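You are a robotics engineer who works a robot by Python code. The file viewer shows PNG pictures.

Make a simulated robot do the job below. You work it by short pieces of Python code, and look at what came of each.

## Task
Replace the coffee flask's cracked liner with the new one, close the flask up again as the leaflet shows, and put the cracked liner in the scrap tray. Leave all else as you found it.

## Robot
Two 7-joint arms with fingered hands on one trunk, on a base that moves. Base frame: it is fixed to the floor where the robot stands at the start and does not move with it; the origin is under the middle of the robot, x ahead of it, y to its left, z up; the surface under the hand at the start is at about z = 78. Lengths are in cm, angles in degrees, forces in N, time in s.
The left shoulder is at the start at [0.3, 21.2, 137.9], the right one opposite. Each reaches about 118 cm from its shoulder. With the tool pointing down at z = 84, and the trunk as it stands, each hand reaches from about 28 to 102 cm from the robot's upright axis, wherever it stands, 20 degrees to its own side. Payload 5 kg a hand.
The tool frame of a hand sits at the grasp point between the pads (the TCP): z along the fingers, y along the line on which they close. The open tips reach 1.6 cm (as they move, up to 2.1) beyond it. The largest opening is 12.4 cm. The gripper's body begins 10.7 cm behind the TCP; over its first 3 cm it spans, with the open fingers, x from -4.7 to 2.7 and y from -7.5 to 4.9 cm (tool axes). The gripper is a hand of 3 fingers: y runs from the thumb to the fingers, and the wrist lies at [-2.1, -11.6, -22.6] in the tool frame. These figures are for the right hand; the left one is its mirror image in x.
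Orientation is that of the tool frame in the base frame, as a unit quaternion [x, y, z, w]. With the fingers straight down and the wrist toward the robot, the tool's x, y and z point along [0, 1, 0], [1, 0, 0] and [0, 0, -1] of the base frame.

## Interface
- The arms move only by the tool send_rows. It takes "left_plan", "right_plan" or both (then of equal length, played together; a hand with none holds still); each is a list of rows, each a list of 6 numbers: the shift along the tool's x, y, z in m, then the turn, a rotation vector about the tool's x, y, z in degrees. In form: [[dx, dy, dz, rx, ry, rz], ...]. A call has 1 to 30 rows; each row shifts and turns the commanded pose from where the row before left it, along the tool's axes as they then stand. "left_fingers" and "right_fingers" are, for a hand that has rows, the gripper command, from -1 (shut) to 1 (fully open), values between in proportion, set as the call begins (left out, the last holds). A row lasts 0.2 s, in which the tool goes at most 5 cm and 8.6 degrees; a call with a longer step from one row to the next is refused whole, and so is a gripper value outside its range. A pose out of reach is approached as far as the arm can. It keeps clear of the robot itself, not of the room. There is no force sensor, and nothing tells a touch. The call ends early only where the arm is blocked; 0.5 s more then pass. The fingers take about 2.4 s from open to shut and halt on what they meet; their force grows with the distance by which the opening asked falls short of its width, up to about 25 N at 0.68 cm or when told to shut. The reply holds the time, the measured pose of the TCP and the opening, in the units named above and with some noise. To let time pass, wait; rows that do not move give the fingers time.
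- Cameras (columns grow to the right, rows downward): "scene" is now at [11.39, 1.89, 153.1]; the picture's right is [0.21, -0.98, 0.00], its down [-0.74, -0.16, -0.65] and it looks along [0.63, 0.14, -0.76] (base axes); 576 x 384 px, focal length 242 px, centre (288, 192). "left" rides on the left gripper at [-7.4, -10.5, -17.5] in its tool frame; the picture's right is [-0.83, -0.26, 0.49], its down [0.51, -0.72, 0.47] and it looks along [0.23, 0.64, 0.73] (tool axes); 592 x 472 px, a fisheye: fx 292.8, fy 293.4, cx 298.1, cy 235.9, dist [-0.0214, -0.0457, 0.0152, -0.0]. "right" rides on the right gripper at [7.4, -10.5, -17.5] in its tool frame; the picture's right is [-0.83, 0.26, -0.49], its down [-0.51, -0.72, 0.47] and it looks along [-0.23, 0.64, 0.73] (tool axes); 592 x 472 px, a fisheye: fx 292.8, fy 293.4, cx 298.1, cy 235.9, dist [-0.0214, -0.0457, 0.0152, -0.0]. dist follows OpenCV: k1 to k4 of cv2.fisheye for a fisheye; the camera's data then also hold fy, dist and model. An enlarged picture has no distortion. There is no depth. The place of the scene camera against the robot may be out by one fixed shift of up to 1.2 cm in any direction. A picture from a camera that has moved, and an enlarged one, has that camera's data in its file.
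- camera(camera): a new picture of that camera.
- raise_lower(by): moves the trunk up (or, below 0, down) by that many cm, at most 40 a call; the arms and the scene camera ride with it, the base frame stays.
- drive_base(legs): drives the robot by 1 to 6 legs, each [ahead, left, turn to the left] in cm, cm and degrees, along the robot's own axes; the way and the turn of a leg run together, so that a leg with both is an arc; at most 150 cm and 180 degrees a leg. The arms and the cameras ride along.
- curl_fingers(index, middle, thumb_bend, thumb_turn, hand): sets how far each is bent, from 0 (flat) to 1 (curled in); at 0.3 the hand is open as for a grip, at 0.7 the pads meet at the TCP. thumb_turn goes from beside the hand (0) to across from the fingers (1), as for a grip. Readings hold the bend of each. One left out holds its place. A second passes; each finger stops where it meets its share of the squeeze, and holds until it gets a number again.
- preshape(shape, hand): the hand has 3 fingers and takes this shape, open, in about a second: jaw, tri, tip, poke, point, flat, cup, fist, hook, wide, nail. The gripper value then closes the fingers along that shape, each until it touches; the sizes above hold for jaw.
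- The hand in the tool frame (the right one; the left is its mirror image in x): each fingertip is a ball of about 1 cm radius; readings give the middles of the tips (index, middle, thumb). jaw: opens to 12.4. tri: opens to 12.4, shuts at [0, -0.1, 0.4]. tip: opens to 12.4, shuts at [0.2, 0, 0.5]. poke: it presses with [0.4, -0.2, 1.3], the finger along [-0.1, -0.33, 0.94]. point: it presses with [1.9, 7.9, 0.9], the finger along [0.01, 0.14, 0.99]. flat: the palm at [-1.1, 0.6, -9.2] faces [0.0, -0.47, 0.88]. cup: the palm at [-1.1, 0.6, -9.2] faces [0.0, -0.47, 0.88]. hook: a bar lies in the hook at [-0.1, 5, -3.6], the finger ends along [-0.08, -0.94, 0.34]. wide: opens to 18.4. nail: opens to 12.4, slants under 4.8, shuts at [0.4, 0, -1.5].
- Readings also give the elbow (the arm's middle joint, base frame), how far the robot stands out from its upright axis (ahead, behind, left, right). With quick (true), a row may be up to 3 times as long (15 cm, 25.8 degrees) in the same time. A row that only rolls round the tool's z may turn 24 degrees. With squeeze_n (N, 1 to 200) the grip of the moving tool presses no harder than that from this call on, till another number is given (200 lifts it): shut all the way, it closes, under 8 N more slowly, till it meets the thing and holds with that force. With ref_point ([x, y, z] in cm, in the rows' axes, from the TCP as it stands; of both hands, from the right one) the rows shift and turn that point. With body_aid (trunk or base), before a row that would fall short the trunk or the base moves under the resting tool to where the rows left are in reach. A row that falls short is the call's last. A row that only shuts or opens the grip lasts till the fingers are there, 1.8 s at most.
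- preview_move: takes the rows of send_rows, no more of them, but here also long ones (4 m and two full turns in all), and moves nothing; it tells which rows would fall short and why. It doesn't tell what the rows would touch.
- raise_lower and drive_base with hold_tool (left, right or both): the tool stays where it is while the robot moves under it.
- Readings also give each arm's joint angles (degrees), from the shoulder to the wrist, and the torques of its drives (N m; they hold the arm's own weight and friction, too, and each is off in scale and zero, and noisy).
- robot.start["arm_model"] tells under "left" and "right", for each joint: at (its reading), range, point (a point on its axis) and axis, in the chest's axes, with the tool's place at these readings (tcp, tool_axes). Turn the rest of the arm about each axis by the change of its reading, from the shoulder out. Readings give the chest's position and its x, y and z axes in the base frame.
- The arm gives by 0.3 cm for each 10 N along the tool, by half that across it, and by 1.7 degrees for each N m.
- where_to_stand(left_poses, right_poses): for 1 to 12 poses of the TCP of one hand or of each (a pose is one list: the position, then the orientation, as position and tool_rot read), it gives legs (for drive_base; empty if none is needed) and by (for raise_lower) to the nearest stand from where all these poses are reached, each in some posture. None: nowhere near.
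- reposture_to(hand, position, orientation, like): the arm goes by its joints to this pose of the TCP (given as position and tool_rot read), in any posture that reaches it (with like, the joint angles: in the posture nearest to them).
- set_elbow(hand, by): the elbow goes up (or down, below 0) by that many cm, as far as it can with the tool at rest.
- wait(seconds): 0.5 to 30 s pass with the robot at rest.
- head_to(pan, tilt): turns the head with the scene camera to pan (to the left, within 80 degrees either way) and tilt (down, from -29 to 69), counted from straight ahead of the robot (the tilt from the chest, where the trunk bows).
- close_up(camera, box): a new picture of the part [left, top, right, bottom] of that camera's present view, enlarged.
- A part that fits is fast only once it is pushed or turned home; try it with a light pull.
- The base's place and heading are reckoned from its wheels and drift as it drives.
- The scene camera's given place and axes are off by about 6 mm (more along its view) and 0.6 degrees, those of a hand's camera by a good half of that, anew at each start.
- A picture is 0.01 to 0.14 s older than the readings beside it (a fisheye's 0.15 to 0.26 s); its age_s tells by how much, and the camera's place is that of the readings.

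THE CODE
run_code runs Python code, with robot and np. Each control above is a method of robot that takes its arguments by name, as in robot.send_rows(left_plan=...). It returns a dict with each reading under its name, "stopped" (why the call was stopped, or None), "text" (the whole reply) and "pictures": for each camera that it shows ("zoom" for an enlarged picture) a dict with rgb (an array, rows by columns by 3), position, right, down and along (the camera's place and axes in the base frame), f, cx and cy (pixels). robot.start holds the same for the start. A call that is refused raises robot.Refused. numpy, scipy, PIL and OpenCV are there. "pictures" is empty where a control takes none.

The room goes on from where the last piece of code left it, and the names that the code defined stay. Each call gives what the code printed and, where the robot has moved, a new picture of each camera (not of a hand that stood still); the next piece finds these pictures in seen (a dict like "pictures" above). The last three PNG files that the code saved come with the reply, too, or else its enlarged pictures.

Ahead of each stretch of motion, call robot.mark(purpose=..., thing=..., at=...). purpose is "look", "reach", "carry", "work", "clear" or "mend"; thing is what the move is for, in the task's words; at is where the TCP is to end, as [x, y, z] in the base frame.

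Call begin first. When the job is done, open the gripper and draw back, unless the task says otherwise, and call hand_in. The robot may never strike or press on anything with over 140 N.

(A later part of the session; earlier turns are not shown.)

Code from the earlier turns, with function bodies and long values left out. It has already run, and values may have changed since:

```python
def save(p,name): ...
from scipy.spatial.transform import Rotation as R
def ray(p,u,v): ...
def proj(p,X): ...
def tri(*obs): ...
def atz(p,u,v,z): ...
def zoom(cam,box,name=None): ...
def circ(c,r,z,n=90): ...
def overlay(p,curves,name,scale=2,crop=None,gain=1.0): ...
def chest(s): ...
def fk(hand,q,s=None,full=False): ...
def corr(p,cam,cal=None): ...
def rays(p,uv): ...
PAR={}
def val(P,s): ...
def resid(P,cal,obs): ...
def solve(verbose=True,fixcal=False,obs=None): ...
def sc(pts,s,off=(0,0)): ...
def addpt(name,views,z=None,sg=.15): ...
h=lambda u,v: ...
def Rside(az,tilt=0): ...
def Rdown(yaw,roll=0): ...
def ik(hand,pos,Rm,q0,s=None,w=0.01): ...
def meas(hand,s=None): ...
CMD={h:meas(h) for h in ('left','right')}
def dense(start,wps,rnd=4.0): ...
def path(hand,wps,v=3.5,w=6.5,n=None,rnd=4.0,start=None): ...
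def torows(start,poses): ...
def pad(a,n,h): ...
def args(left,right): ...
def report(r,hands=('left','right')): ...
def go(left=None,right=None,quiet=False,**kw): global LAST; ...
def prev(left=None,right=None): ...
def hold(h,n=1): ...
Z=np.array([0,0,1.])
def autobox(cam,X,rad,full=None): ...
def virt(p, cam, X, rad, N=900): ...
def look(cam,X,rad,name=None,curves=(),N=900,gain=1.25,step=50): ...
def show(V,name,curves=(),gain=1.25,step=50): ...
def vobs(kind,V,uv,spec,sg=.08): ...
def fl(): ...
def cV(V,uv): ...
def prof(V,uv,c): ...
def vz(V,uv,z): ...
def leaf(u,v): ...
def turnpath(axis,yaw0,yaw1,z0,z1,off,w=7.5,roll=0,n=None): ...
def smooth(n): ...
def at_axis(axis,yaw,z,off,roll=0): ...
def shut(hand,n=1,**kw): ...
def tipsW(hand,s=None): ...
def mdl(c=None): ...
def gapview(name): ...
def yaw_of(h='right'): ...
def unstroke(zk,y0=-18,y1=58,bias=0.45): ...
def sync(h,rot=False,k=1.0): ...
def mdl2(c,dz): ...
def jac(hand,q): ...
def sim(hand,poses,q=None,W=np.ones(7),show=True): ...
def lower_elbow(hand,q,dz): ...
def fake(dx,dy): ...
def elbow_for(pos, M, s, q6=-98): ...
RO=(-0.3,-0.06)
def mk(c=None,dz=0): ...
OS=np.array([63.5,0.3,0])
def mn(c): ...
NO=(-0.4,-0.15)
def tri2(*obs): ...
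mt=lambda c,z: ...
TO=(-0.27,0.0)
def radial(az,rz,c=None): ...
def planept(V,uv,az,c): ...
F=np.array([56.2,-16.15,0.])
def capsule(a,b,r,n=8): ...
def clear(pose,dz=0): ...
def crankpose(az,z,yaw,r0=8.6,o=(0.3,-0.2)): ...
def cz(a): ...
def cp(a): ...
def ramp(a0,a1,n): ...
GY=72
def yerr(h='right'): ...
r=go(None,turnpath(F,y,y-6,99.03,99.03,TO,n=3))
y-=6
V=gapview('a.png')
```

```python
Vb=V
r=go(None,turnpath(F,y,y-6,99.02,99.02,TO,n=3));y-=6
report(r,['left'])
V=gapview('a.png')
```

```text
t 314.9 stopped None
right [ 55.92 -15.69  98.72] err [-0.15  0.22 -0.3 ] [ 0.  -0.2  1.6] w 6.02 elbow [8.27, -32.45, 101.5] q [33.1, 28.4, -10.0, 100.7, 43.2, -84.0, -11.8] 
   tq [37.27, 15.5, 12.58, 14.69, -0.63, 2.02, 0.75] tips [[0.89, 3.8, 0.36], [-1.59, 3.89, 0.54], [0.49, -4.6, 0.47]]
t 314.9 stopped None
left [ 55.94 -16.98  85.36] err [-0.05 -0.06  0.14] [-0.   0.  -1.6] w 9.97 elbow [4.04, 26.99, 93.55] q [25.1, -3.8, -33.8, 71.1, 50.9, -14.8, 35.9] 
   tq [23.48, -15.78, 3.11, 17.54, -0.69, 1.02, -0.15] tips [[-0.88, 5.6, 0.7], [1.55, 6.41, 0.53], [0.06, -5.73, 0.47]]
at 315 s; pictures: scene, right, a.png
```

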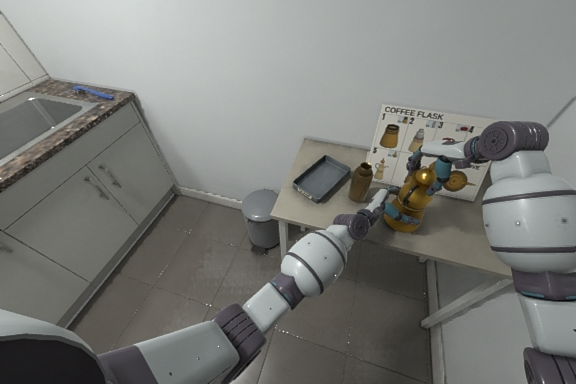

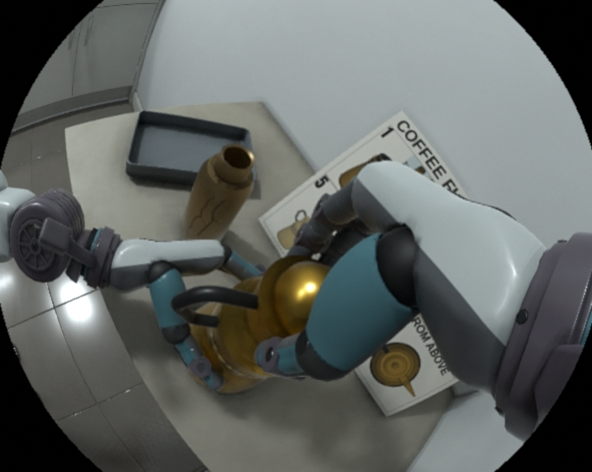

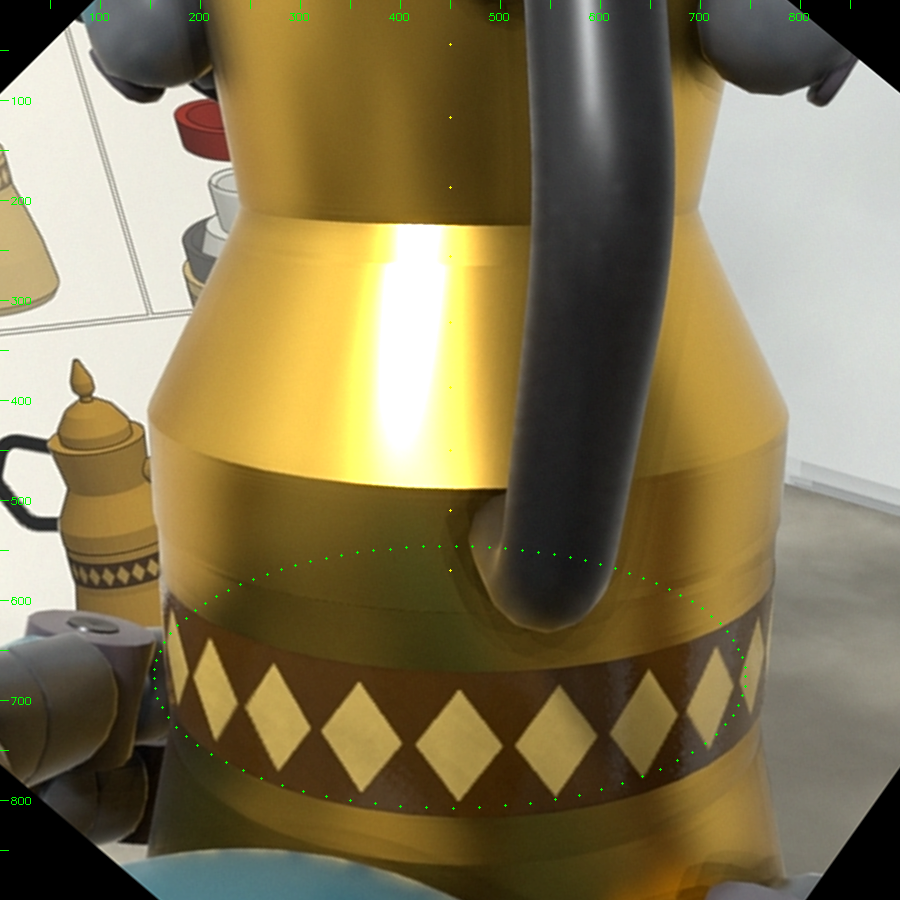

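```python
print(OS,NO,RO,{k:round(float(v),2) for k,v in PAR.items()})
OS3=np.array([OS[0],OS[1],0.])
V=look('right',OS3+Z*92,7,'a.png',[circ(OS3,1.9,95.3),circ(OS3,3.6,78.3)],gain=1.3)
V2=look('scene',OS3+Z*90,10,'b.png',[circ(OS3,1.9,95.3),circ(OS3,3.6,78.3)],gain=1.3)
TR=np.array([[82.7,15.3,81.3],[75.8,3.8,81.3],[56.5,15.0,81.3],[63.0,26.3,81.3]])
V3=look('right',np.array([69.5,15.1,80]),17,'c.png',[TR,circ((69.5,15.1),3.6,78.4)],gain=1.3)
```

```text
[63.5  0.3  0. ] (-0.4, -0.15) (-0.3, -0.06) {'nx': 51.32, 'ny': -44.24, 'nzt': 94.68, 'nri': 1.7, 'nro': 2.0, 'nzs': 92.31, 'nrs': 2.89, 'nrb': 3.49, 'zt': 78.47, 'fx': 56.54, 'fy': -17.73, 'ftip': 106.45, 'frb': 6.25, 'fzr': 99.73, 'frr': 3.88, 'fzs': 92.94, 'frs': 4.74, 'fzb': 88.64, 'frband': 4.7, 'lTLx': 88.42, 'lTLy': -3.1, 'lTLz': 104.66, 'lTRx': 84.66, 'lTRy': -44.79, 'lTRz': 104.76, 'lBRx': 70.03, 'lBRy': -43.73, 'lBRz': 78.3, 'lBLx': 73.55, 'lBLy': -1.76, 'lBLz': 77.06, 'lm1x': 79.49, 'lm1y': -13.45, 'lm1z': 90.58, 'lm2x': 73.13, 'lm2y': -12.69, 'lm2z': 79.18, 'lm3x': 78.7, 'lm3y': -23.44, 'lm3z': 90.69, 'tAx': 82.72, 'tAy': 15.34, 'tAz': 81.12, 'tBx': 75.83, 'tBy': 3.8, 'tBz': 81.4, 'tCx': 56.55, 'tCy': 14.97, 'tCz': 81.46, 'tDx': 63.03, 'tDy': 26.29, 'tDz': 81.69, 'spx': 61.54, 'spy': -27.48, 'spz': 98.88, 'fzbt': 90.0, 'gx': 56.49, 'gy': -17.17, 'gx2': 56.53, 'gy2': -17.31, 'gtip': 106.64, 'gzr': 99.65, 'gzs': 93.16, 'gx3': 56.55, 'gy3': -17.29, 'hx': 56.15, 'hy': -16.5, 'htip': 106.68, 'hzr': 99.83, 'hzs': 93.19, 'kx': 55.98, 'ky': -16.27, 'kzt': 95.92, 'kri': 1.69, 'kro': 2.12, 'rzt': 95.37, 'rro': 2.71, 'rzb': 92.89, 'czt': 93.04, 'cro': 4.3, 'cri': 3.83, 'bzt': 91.52, 'ax': 56.3, 'ay': -16.21, 'bx': 56.26, 'by': -16.23, 'ro': 2.89, 'ri': 2.26, 'no': 2.13, 'zrb': 96.71, 'zrt': 98.32, 'znt': 96.08}
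at 315 s; pictures: a.png, b.png, c.png
```

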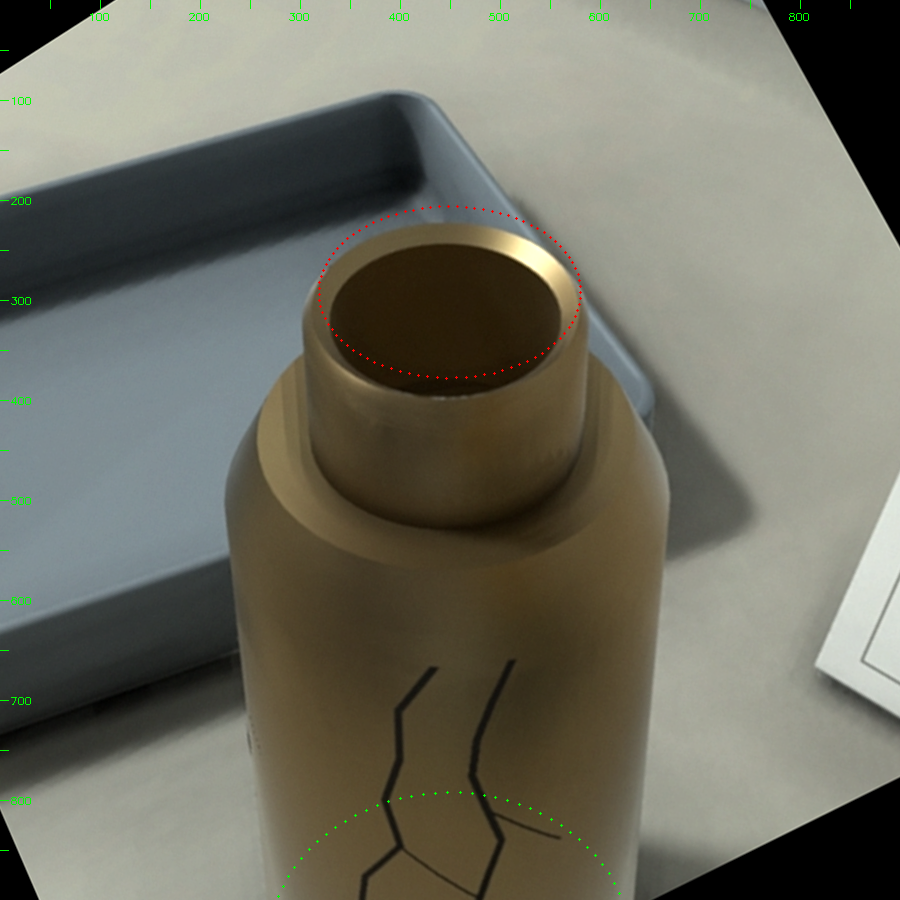

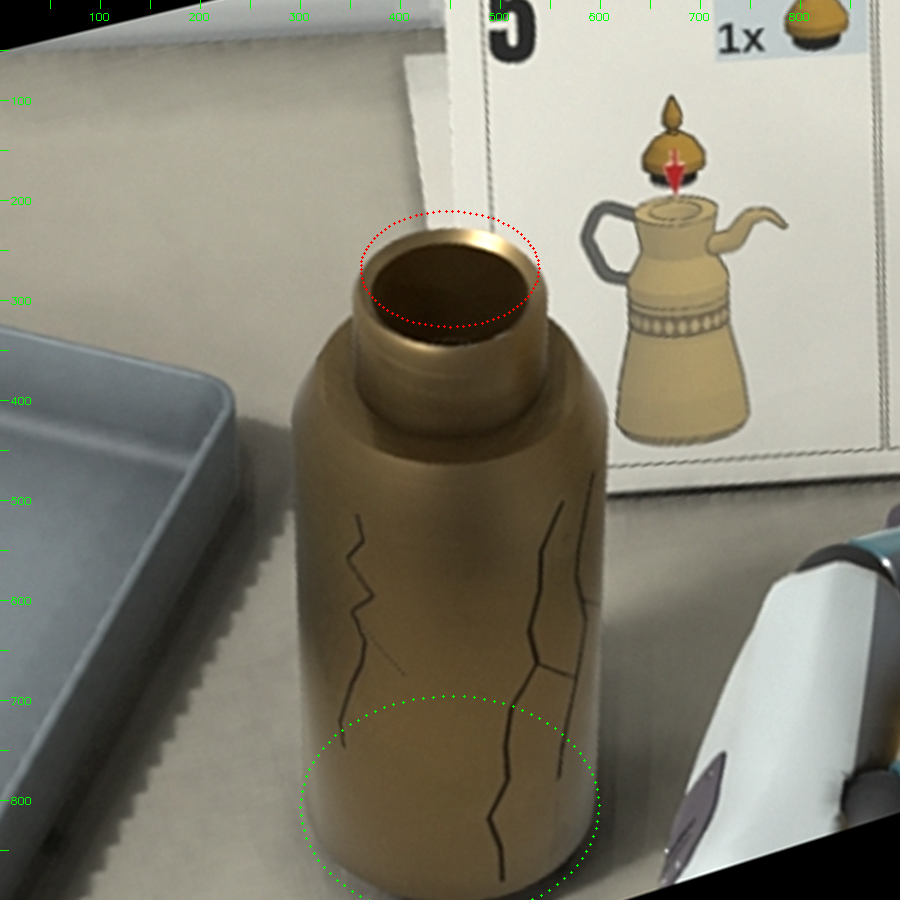

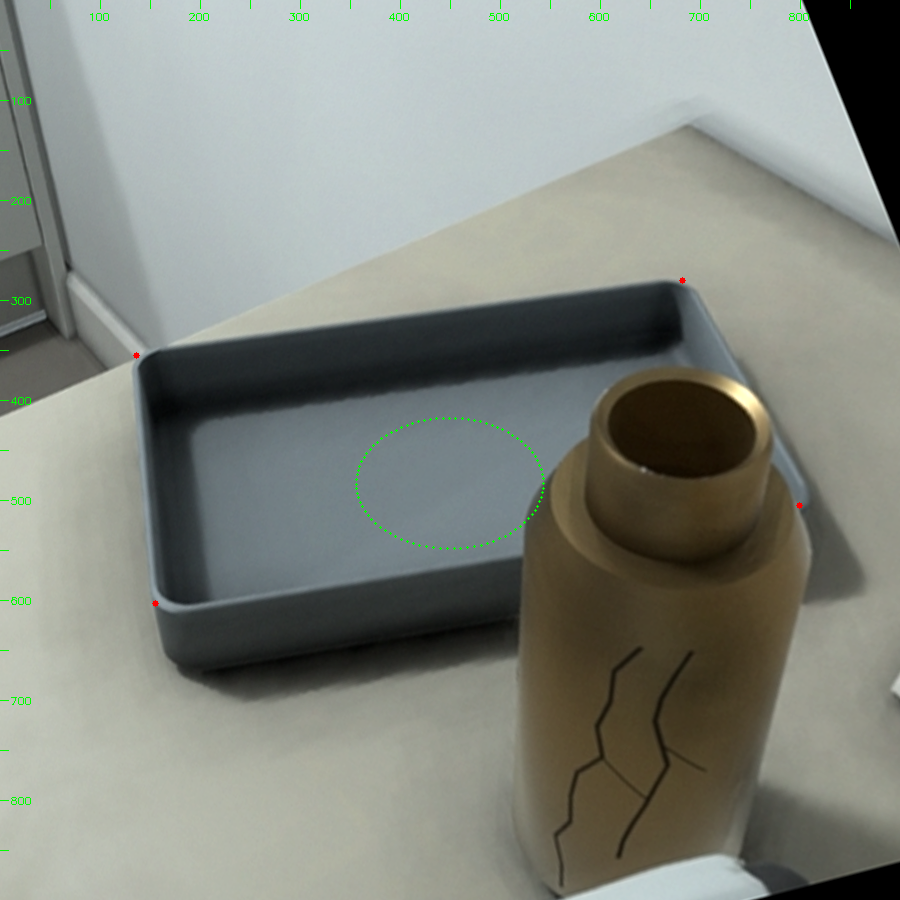

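```python
c=tri2((V,(446,319)),(V2,(450,293)));print('neck top',c)
OS2=np.array([63.47,0.35,0.]);TC=np.array([69.4,15.1,0.]);LY=22
up=at_axis(F,y+1,104.8,TO)
mid=np.array([F[0]+0.5,F[1]+6.0,105.0])
over=at_axis(OS2,LY,99.5,RO);gl=at_axis(OS2,LY,94.2,RO)
p0=at_axis(F,y+1.5,98.95,TO)
p1=path('right',[(up[0],up[1],2.0),(mid,Rdown(y),3.0),(over[0]+Z*2.5,over[1],2.0),over],v=3.0,start=p0)
p2=path('right',[gl],v=1.8,start=p1[-1])
p3=path('right',[(gl[0]+Z*7,gl[1],2.5),(at_axis(TC,LY,101.2,RO)[0],gl[1],2.5),at_axis(TC,LY,95.4,RO)],v=2.5,start=gl)
o=sim('right',p1+p2+p3);print(len(p1),len(p2),len(p3))
robot.mark(purpose='clear',thing='upper part',at=list(up[0].round(1)))
r=go(None,[p0]*3,right_fingers=0.55,quiet=True);print(r['right_width'])
if r['right_width']>8.8:
    robot.mark(purpose='reach',thing='cracked liner',at=list(gl[0].round(1)))
    r=go(None,p1)
    r=go(None,p2,right_fingers=0.1)
    V=look('right',OS2+Z*94,7,'a.png',[circ(OS2,2.1,94.8)],gain=1.3)
    V2=look('scene',OS2+Z*94,10,'b.png',[circ(OS2,2.1,94.8)],gain=1.3)
    V3=look('left',F+Z*96,13,'c.png',gain=1.3)
```

```text
neck top [63.42  0.32 94.72]
[ 56.1 -15.9  99.8] [ 34.  29. -10. 101.  44. -85. -11.] elbow [  8.7 -32.3 102. ] wrist [ 47.  -23.5 122.4]
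[ 57.8  -8.3 104.5] [ 40.  24. -15. 102.  38. -90.  -3.] elbow [ 13.5 -28.2 103.1] wrist [ 48.5 -15.5 127. ]
[ 63.4   0.7 100.4] [ 44.  15. -22.  92.  27. -84.   3.] elbow [ 17. -21. 103.] wrist [ 53.5  -5.7 122.9]
[63.4  0.7 94.8] [ 41.  15. -22.  89.  26. -78.   2.] elbow [ 15.1 -20.9 101.3] wrist [ 53.5  -5.7 117.3]
[ 63.7   1.4 100.7] [ 44.  14. -22.  92.  27. -84.   3.] elbow [ 17.4 -20.5 103.2] wrist [ 53.8  -5.  123.2]
[ 67.8  11.6 101.2] [ 51.   6. -27.  81.  21. -81.   6.] elbow [ 21.7 -13.1 106. ] wrist [ 57.9   5.3 123.8]
[69.3 15.4 95.4] [ 50.   3. -29.  73.  19. -74.   7.] elbow [ 21.5 -10.3 105.6] wrist [ 59.4   9.1 118. ]
[69.3 15.4 95.4] [ 50.   3. -29.  73.  19. -74.   7.] elbow [ 21.5 -10.3 105.6] wrist [ 59.4   9.1 118. ]
12 5 14
8.76
at 316 s; pictures: scene, right
```

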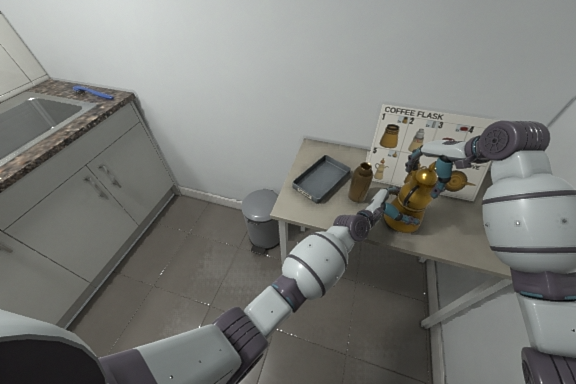

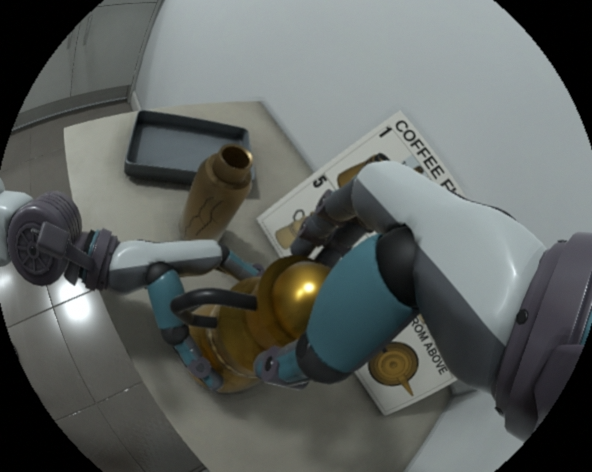

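```python
robot.mark(purpose='reach',thing='cracked liner',at=list(gl[0].round(1)))
r=go(None,p1)
r=go(None,p2,right_fingers=0.1)
V=look('right',OS2+Z*94,7,'a.png',[circ(OS2,2.1,94.8)],gain=1.3)
V2=look('scene',OS2+Z*94,10,'b.png',[circ(OS2,2.1,94.8)],gain=1.3)
V3=look('left',F+Z*96,13,'c.png',gain=1.3)
```

```text
t 319.1 stopped None
right [63.35  0.67 99.57] err [-0.06  0.02  0.07] [-0.   0.2  0.2] w 9.55 elbow [16.75, -20.65, 102.32] q [43.3, 14.6, -21.5, 91.8, 26.6, -83.5, 2.4] 
   tq [40.21, 3.39, 8.54, 14.86, -0.04, 1.42, 0.18] tips [[0.88, 5.64, 0.51], [-1.59, 5.82, 0.54], [-0.05, -5.85, 0.47]]
t 320.6 stopped None
right [63.21  0.77 94.14] err [-0.2   0.12 -0.06] [-0.   0.2  0.2] w 6.76 elbow [14.65, -20.42, 100.93] q [40.3, 14.5, -22.2, 89.2, 25.6, -78.2, 1.3] 
   tq [39.79, 3.4, 8.17, 15.83, 0.01, 1.44, 0.21] tips [[0.79, 4.32, 0.54], [-1.55, 4.36, 0.47], [0.09, -4.5, 0.4]]
at 321 s; pictures: scene, right, a.png, b.png, c.png
```

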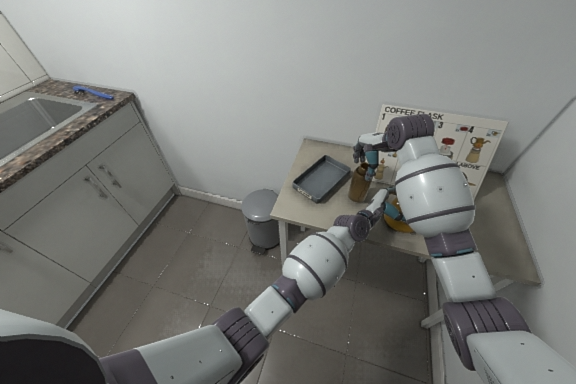

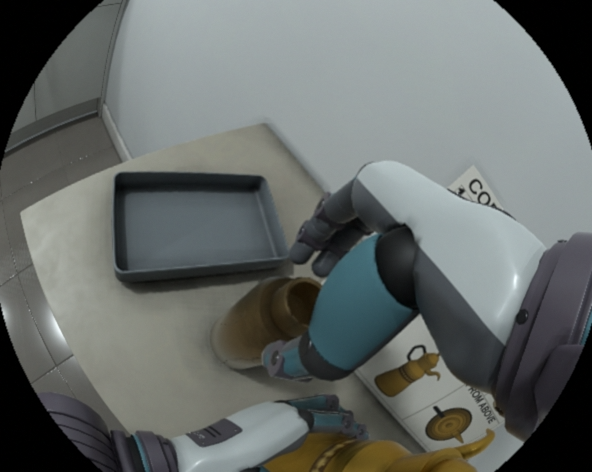

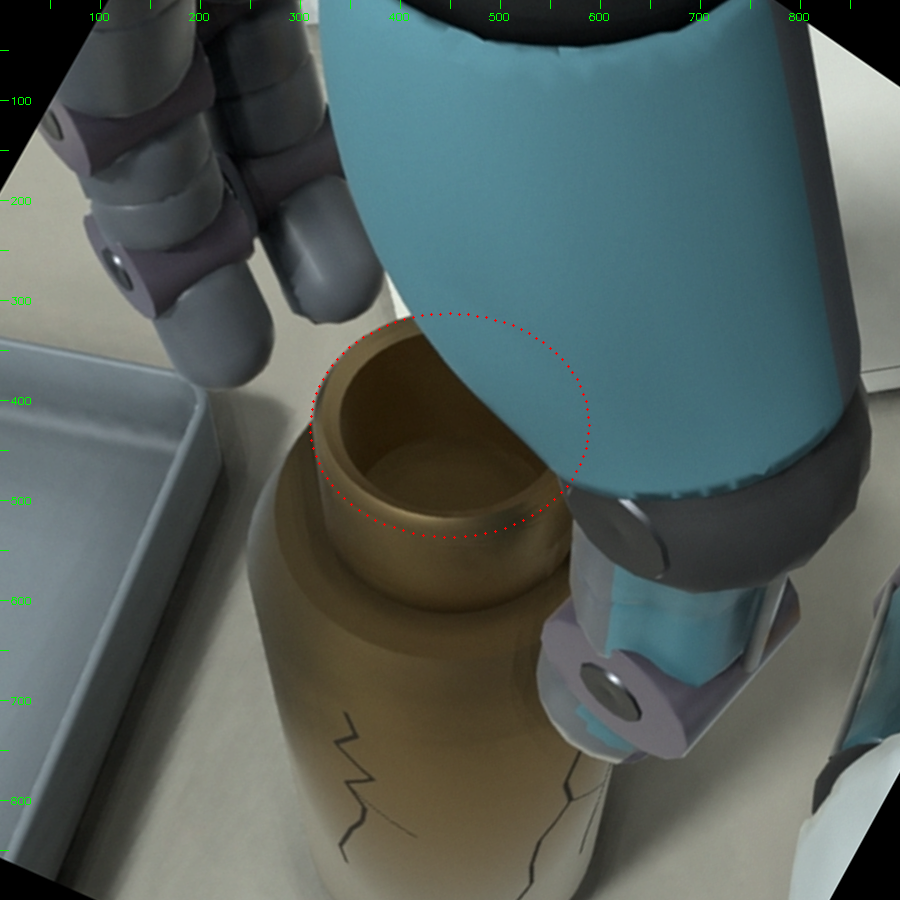

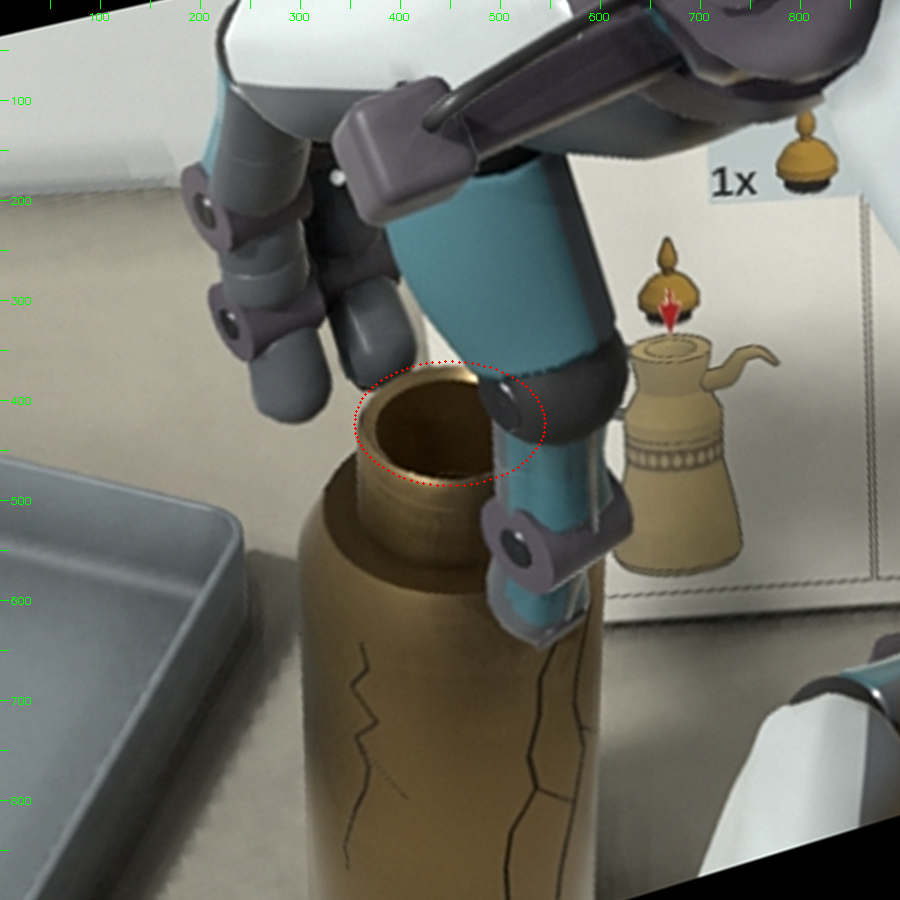

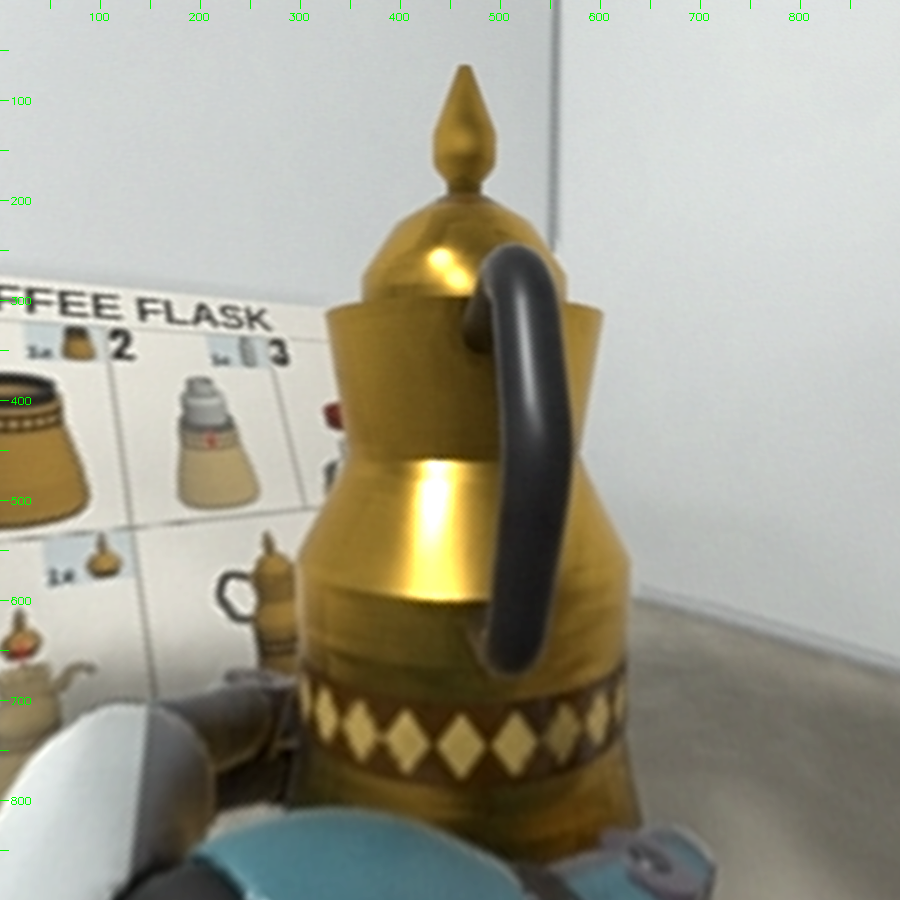

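```python
sync('right',k=0.8)
r=go(None,[gl]*3,right_fingers=-1,squeeze_n=20)
for i in range(2):
    if r['right_width']>4.25: r=go(None,[gl]*2,right_fingers=-1)
if 3.3<r['right_width']<=4.25:
    robot.mark(purpose='carry',thing='cracked liner',at=list(at_axis(TC,LY,94.6,RO)[0].round(1)))
    p3=path('right',[(gl[0]+Z*6.5,gl[1],2.0),(at_axis(TC,LY,100.7,RO)[0],gl[1],2.0),at_axis(TC,LY,95.8,RO)],v=2.3,start=gl)
    r=go(None,p3)
    V=look('right',TC+Z*85,14,'a.png',[circ(TC,3.5,79.7)],gain=1.3)
    V2=look('scene',TC+Z*85,16,'b.png',[circ(TC,3.5,79.7)],gain=1.3)
```

```text
t 322.3 stopped None
right [63.48  0.69 94.18] err [ 0.07  0.04 -0.02] [-0.   0.2  0.2] w 3.26 elbow [15.17, -20.55, 101.15] q [40.6, 14.4, -22.2, 88.6, 25.7, -78.0, 1.1] 
   tq [39.12, 3.01, 8.15, 15.06, -0.06, 0.97, 0.14] tips [[0.8, 2.12, 0.49], [-1.61, 2.37, 0.51], [0.09, -3.39, 0.36]]
at 322 s; pictures: scene, right
```

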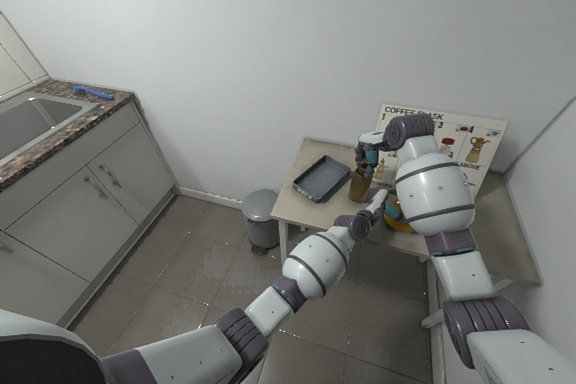

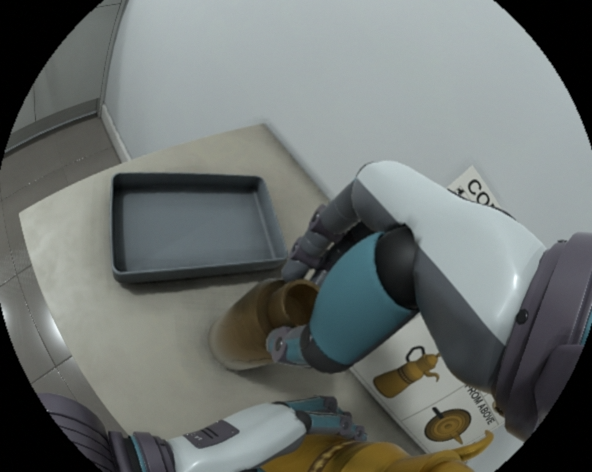

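```python
LO=(-0.38,-0.4)
robot.mark(purpose='carry',thing='cracked liner',at=list(at_axis(TC,LY,94.6,LO)[0].round(1)))
p3=path('right',[(gl[0]+Z*6.8,gl[1],2.0),(at_axis(TC,LY,101.0,LO)[0],gl[1],2.0),at_axis(TC,LY,95.8,LO)],v=2.3,start=gl)
r=go(None,p3)
V=look('right',TC+Z*85,14,'a.png',[circ(TC,3.5,79.7)],gain=1.3)
V2=look('scene',TC+Z*85,16,'b.png',[circ(TC,3.5,79.7)],gain=1.3)
```

```text
t 325.7 stopped None
right [69.68 15.66 95.77] err [ 0.05  0.06 -0.03] [-0.   0.2  0.2] w 2.93 elbow [23.65, -13.92, 108.12] q [54.7, 7.1, -38.4, 72.2, 25.4, -71.5, 13.0] 
   tq [47.81, -3.76, 10.37, 16.19, -0.24, 1.57, 0.15] tips [[0.93, 2.12, 0.49], [-1.64, 2.22, 0.56], [0.08, -3.06, 0.39]]
at 326 s; pictures: scene, right, a.png, b.png
```

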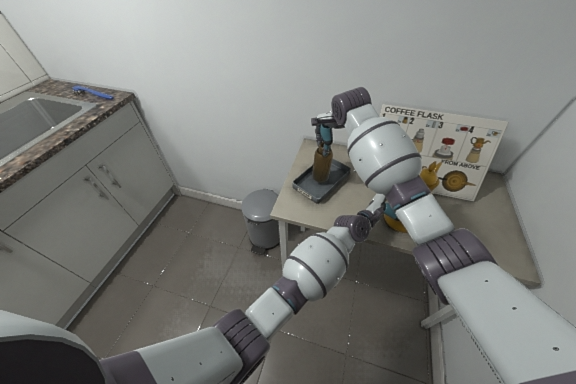

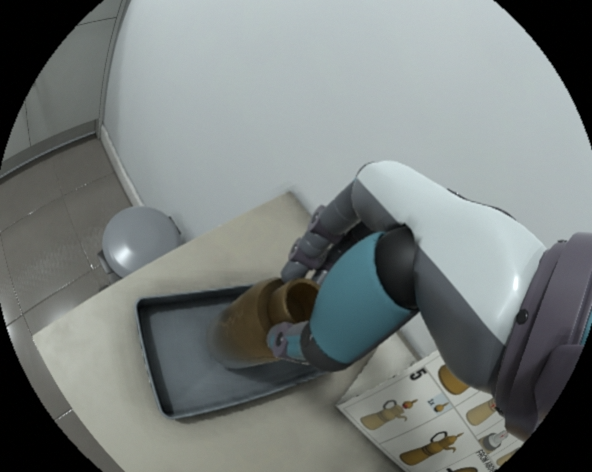

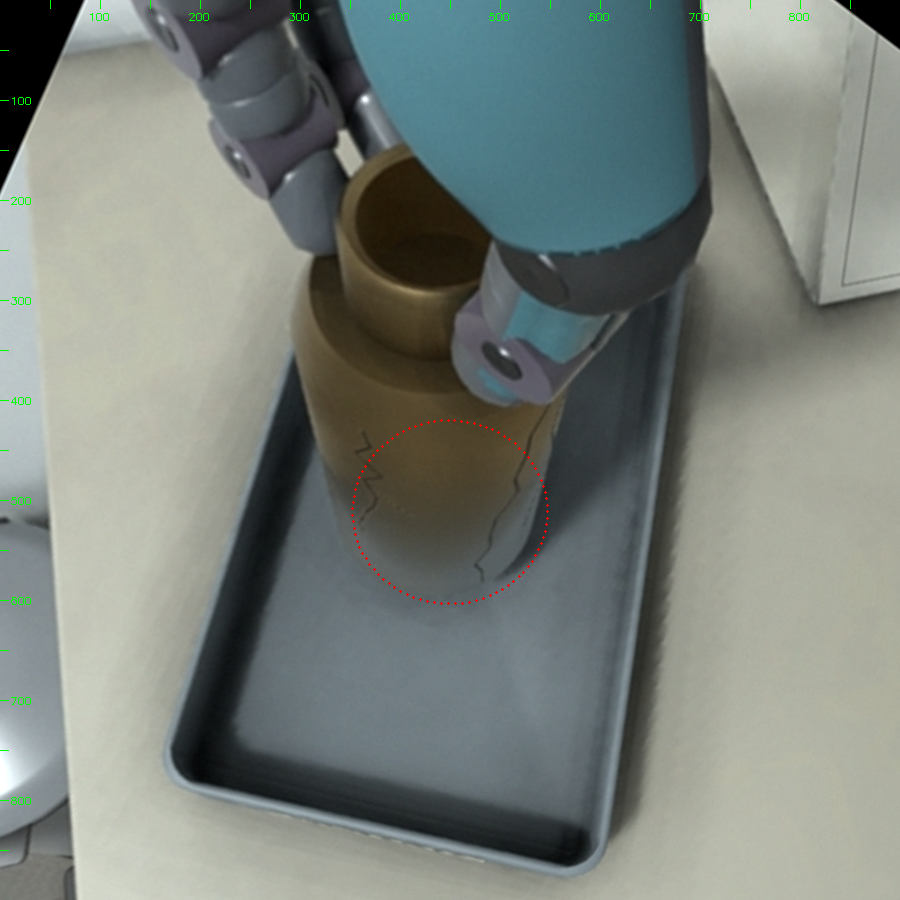

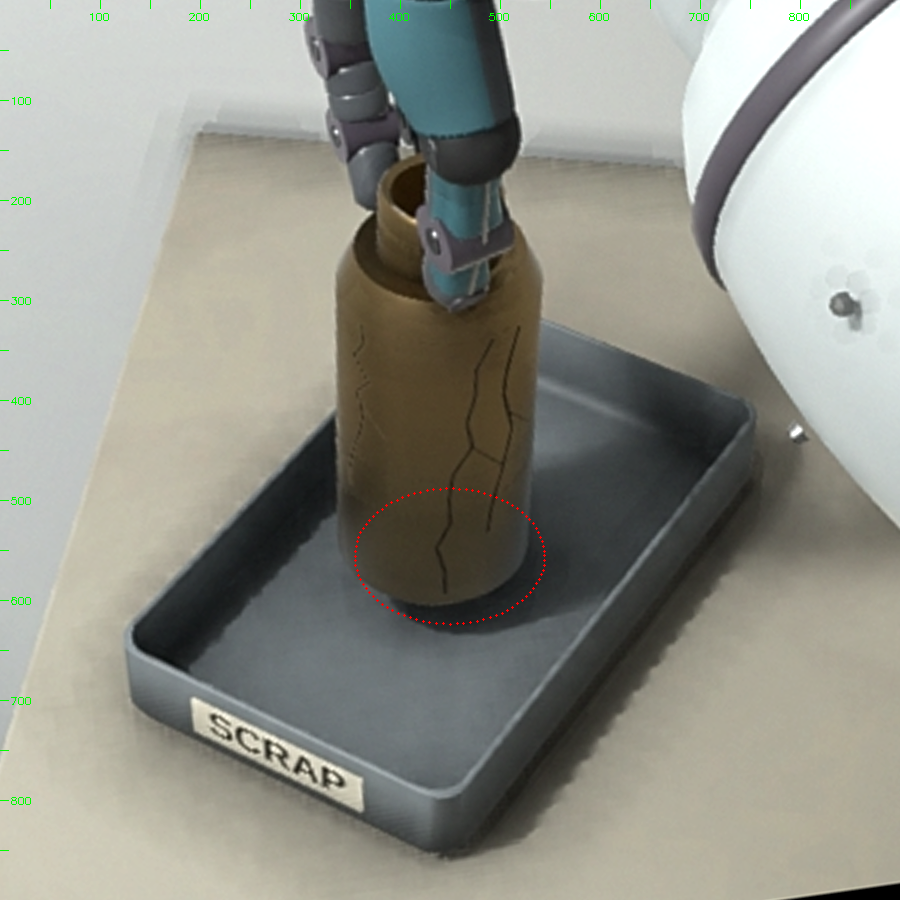

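```python
r=go(None,[at_axis(TC,LY,z,LO) for z in (95.3,94.9,94.6,94.4)])
ez=meas('right')[0][2]-CMD['right'][0][2]
if ez<0.06:
    r=go(None,[at_axis(TC,LY,z,LO) for z in (94.25,94.12)])
V2=look('scene',TC+Z*85,12,'b.png',[circ(TC,3.5,78.5)],gain=1.5)
```

```text
t 326.6 stopped None
right [69.59 15.67 94.68] err [-0.04  0.07  0.28] [-0.   0.2  0.2] w 2.94 elbow [23.34, -13.85, 107.55] q [53.9, 7.1, -38.5, 71.6, 25.1, -70.3, 12.8] 
   tq [44.95, -2.92, 9.49, 14.08, -0.35, 1.17, 0.14] tips [[0.93, 2.12, 0.49], [-1.64, 2.22, 0.56], [0.0, -3.09, 0.47]]
at 327 s; pictures: scene, right, b.png
```

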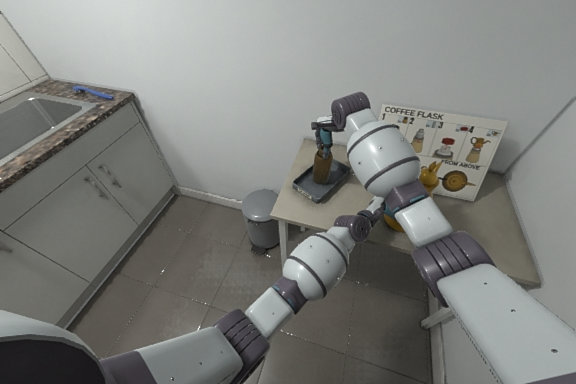

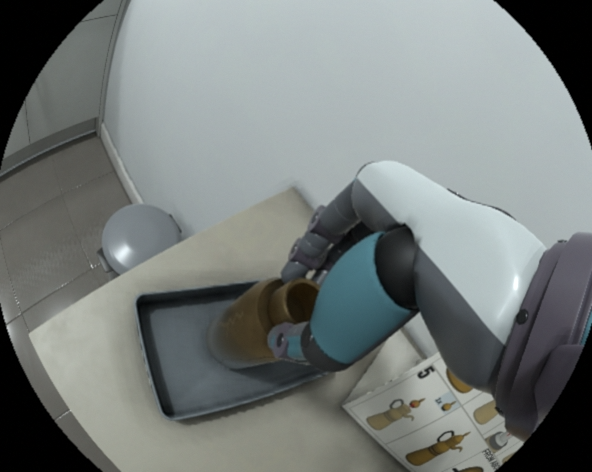

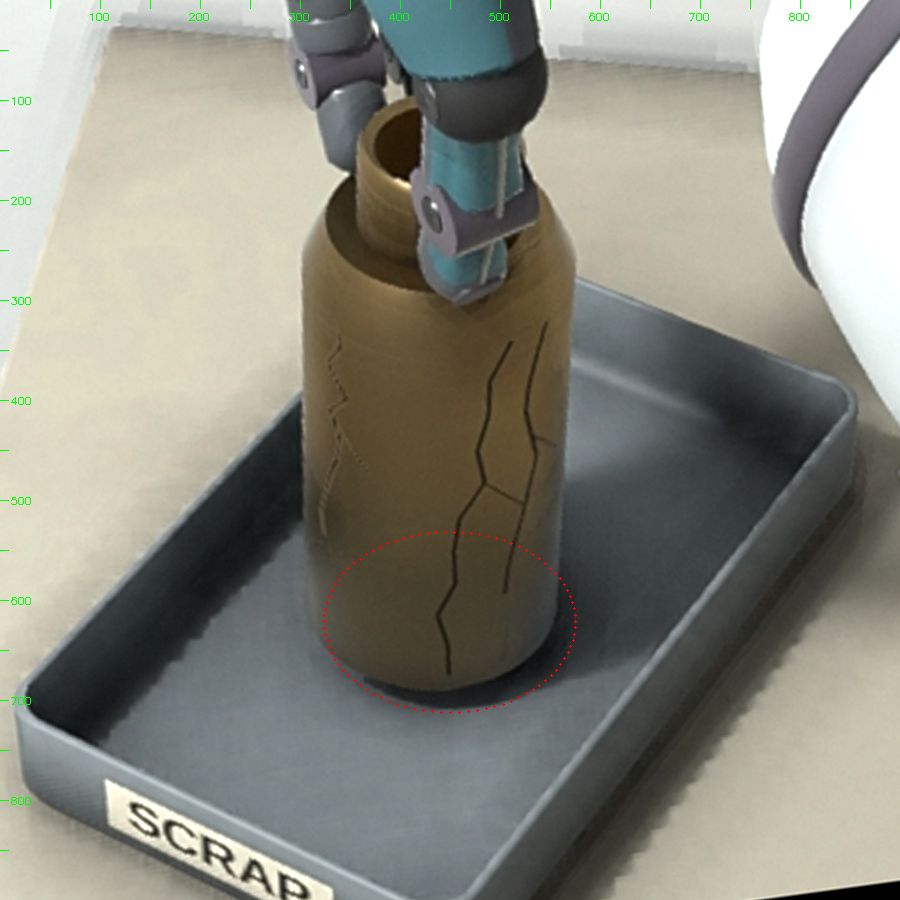

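```python
e=at_axis(TC+np.array([0.2,0.25,0]),LY,94.65,LO)
pl,Ml=CMD['left'];back=pl-13*Ml[:,2]
rt=np.array([57.,4.,109.])
L=path('left',[(back,Ml)],n=12);Rr=path('right',[(e[0]+Z*8,e[1],3.0),(rt,Rdown(15))],n=12,start=e)
print(prev(L,Rr));o=sim('left',L);o=sim('right',Rr)
robot.mark(purpose='clear',thing='cracked liner and flask',at=list(rt))
r=go(hold('left',4),[e]*4,left_fingers=1,right_fingers=0.25)
V2=look('scene',TC+Z*85,12,'b.png',[circ(TC,3.5,78.5)],gain=1.5)
V=look('left',F+Z*88,13,'a.png',gain=1.3)
```

```text
every row is in reach
left fingertips at the last pose, as now bent (base frame): [[59.7, -4.3, 89.2], [60.3, -3.6, 86.9], [48.5, -5.9, 88.5]]
right fingertips at the last pose, as now bent (base frame): [[58.9, 5.4, 108.4], [59.7, 3.0, 108.4], [54.1, 3.2, 108.5]]
None
[ 55.9 -16.5  85.3] [ 23.  -5. -31.  72.  48. -15.  36.] elbow [ 2.8 26.2 93.3] wrist [40.6  3.5 89.1]
[ 55.6 -14.4  85.9] [ 22.  -3. -30.  75.  48. -17.  37.] elbow [ 2.  27.6 92.8] wrist [40.3  5.5 89.7]
[ 55.1 -12.   86.6] [ 21.  -1. -30.  79.  48. -19.  38.] elbow [ 1.1 29.3 92.4] wrist [39.8  8.  90.3]
[54.7 -9.5 87.2] [ 20.   1. -29.  82.  48. -20.  38.] elbow [ 0.2 31.2 92. ] wrist [39.4 10.5 91. ]
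[54.2 -7.  87.9] [ 19.   3. -28.  85.  49. -22.  39.] elbow [-0.5 33.1 91.8] wrist [39.  13.  91.7]
[53.9 -5.  88.5] [ 18.   5. -27.  87.  50. -23.  39.] elbow [-1.1 34.7 91.7] wrist [38.6 15.  92.2]
[53.8 -4.6 88.6] [ 18.   5. -27.  88.  50. -23.  39.] elbow [-1.2 35.  91.7] wrist [38.5 15.4 92.4]
[69.8 15.9 95.5] [ 55.   7. -38.  72.  25. -71.  13.] elbow [ 23.5 -13.6 107.9] wrist [ 59.9   9.5 118.1]
[69.8 15.9 99.8] [ 57.   7. -38.  74.  26. -75.  14.] elbow [ 24.5 -13.7 109.3] wrist [ 59.9   9.5 122.4]
[ 67.7  13.9 103.7] [ 56.   9. -37.  81.  26. -81.  16.] elbow [ 24.3 -15.8 109.2] wrist [ 57.7   7.8 126.2]
[ 64.1  10.6 105.5] [ 54.  13. -35.  90.  27. -86.  19.] elbow [ 22.5 -19.1 107.8] wrist [ 53.9   4.8 128. ]
[ 60.6   7.3 107.2] [ 51.  17. -33.  99.  27. -91.  21.] elbow [ 20.8 -22.1 106.9] wrist [ 50.1   1.9 129.8]
[ 57.6   4.6 108.7] [ 49.  20. -31. 105.  28. -94.  23.] elbow [ 19.3 -24.5 106.3] wrist [ 47.   -0.6 131.3]
[ 57.   4. 109.] [ 49.  20. -31. 106.  28. -95.  23.] elbow [ 19.  -25.  106.2] wrist [ 46.4  -1.1 131.6]
t 327.9 stopped None
left [ 56.18 -16.94  85.23] err [ 0.19 -0.02  0.01] [-0.1 -0.  -0.1] w 11.56 elbow [3.03, 25.94, 93.18] q [24.0, -5.3, -31.7, 71.5, 48.1, -14.8, 36.2] 
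   tq [26.95, -20.69, -0.91, 18.59, -0.19, 1.37, -0.05] tips [[-0.81, 6.93, 0.38], [1.57, 7.19, 0.61], [0.03, -7.2, 0.21]]
right [70.05 15.86 94.64] err [ 0.22  0.01 -0.01] [-0.   0.2  0.2] w 5.79 elbow [23.42, -13.44, 107.92] q [54.3, 6.8, -38.5, 71.0, 25.1, -70.2, 12.7] 
   tq [46.19, -3.56, 9.66, 14.95, -0.08, 1.43, 0.13] tips [[0.96, 3.87, 0.52], [-1.7, 3.96, 0.42], [-0.05, -4.34, 0.39]]
at 328 s; pictures: scene, right, left, b.png, a.png
```

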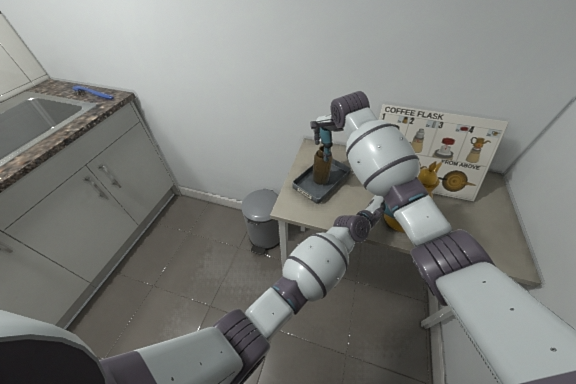

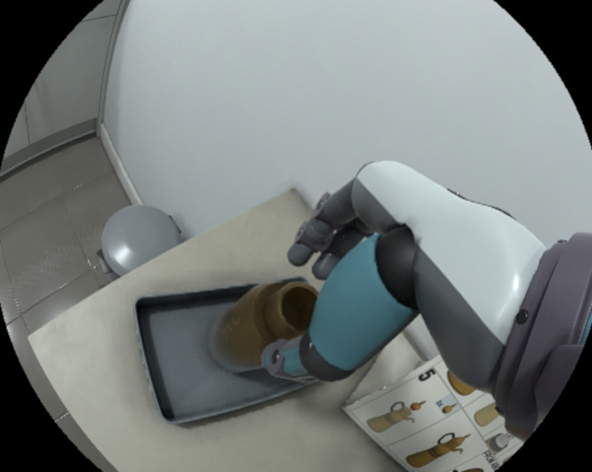

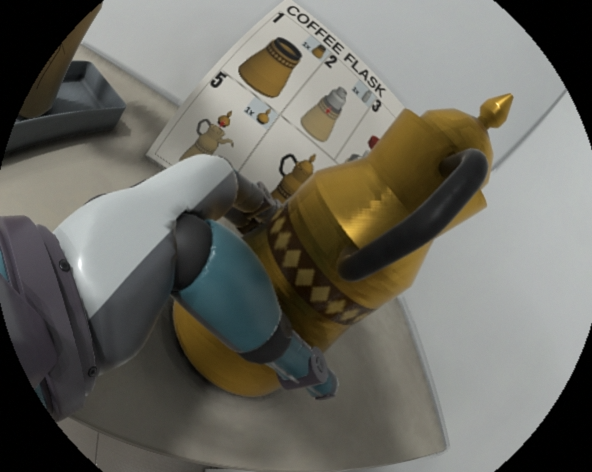

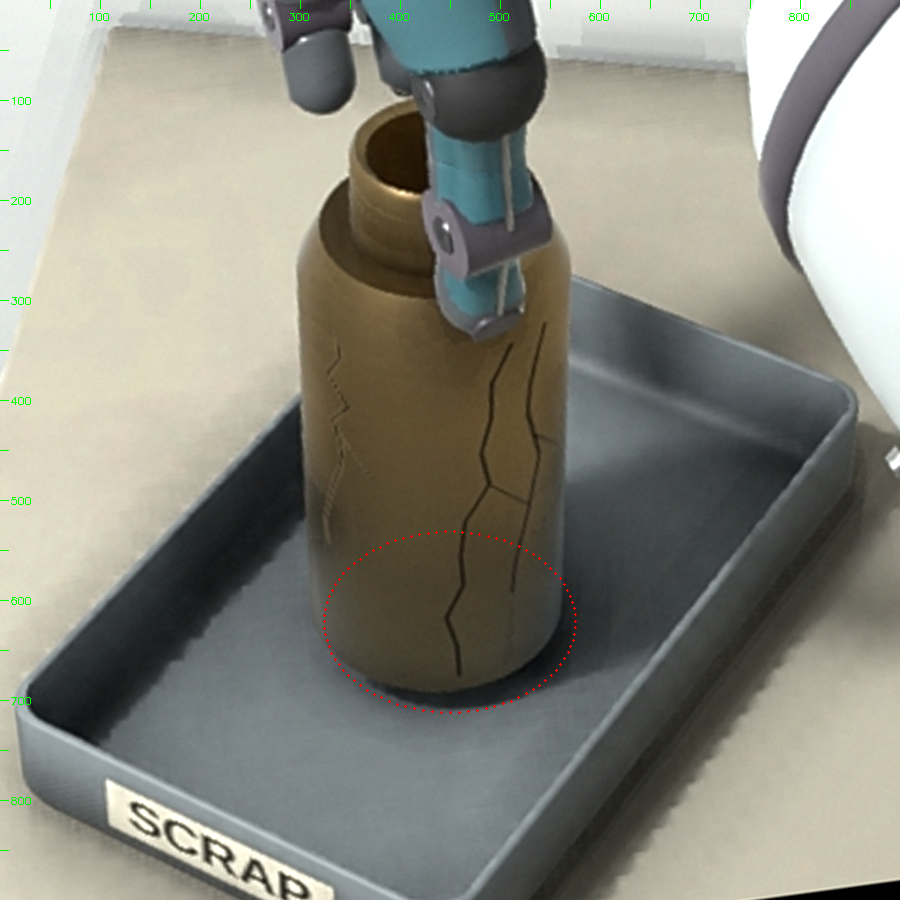

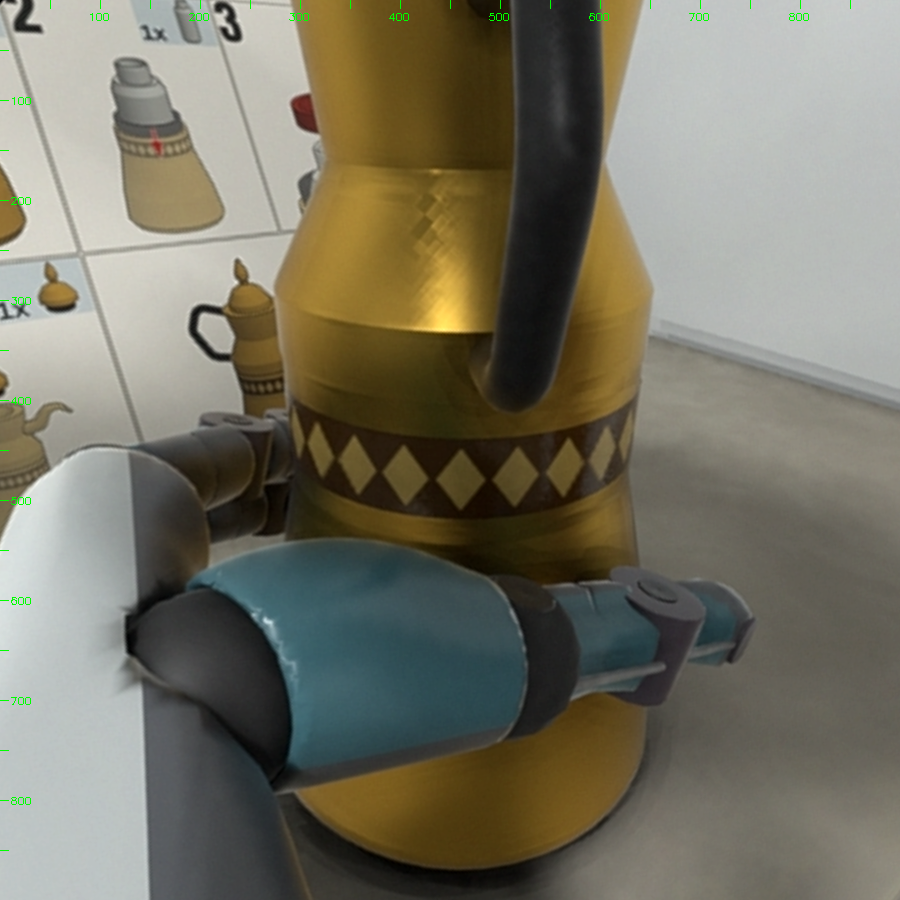

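```python
robot.mark(purpose='clear',thing='cracked liner and flask',at=list(rt))
r=go(L,Rr,right_fingers=1)
V=look('left',F+Z*92,16,'a.png',gain=1.3)
V2=look('scene',TC+Z*85,15,'b.png',gain=1.4)
V3=look('left',F+Z*91,6,'c.png',gain=1.6)
```

```text
t 331.2 stopped None
left [53.96 -4.39 88.56] err [ 0.15  0.16 -0.02] [-0.1 -0.  -0.1] w 12.21 elbow [0.79, 38.04, 92.29] q [20.6, 9.3, -32.7, 87.6, 47.1, -19.1, 48.2] 
   tq [25.78, -10.65, 2.93, 18.59, 0.05, 1.55, -0.05] tips [[-0.87, 7.15, 0.38], [1.57, 7.0, 0.46], [0.03, -7.2, 0.21]]
right [ 57.21   3.93 108.88] err [ 0.21 -0.07 -0.12] [-0.1 -0.2  0.4] w 11.79 elbow [19.56, -27.1, 108.01] q [51.0, 23.4, -34.6, 105.8, 31.2, -92.7, 26.2] 
   tq [39.63, 4.21, 12.34, 11.3, -0.45, 1.23, 0.12] tips [[0.89, 7.11, 0.38], [-1.57, 7.13, 0.47], [0.02, -7.18, 0.17]]
at 333 s; pictures: scene, right, left, a.png, b.png, c.png
```

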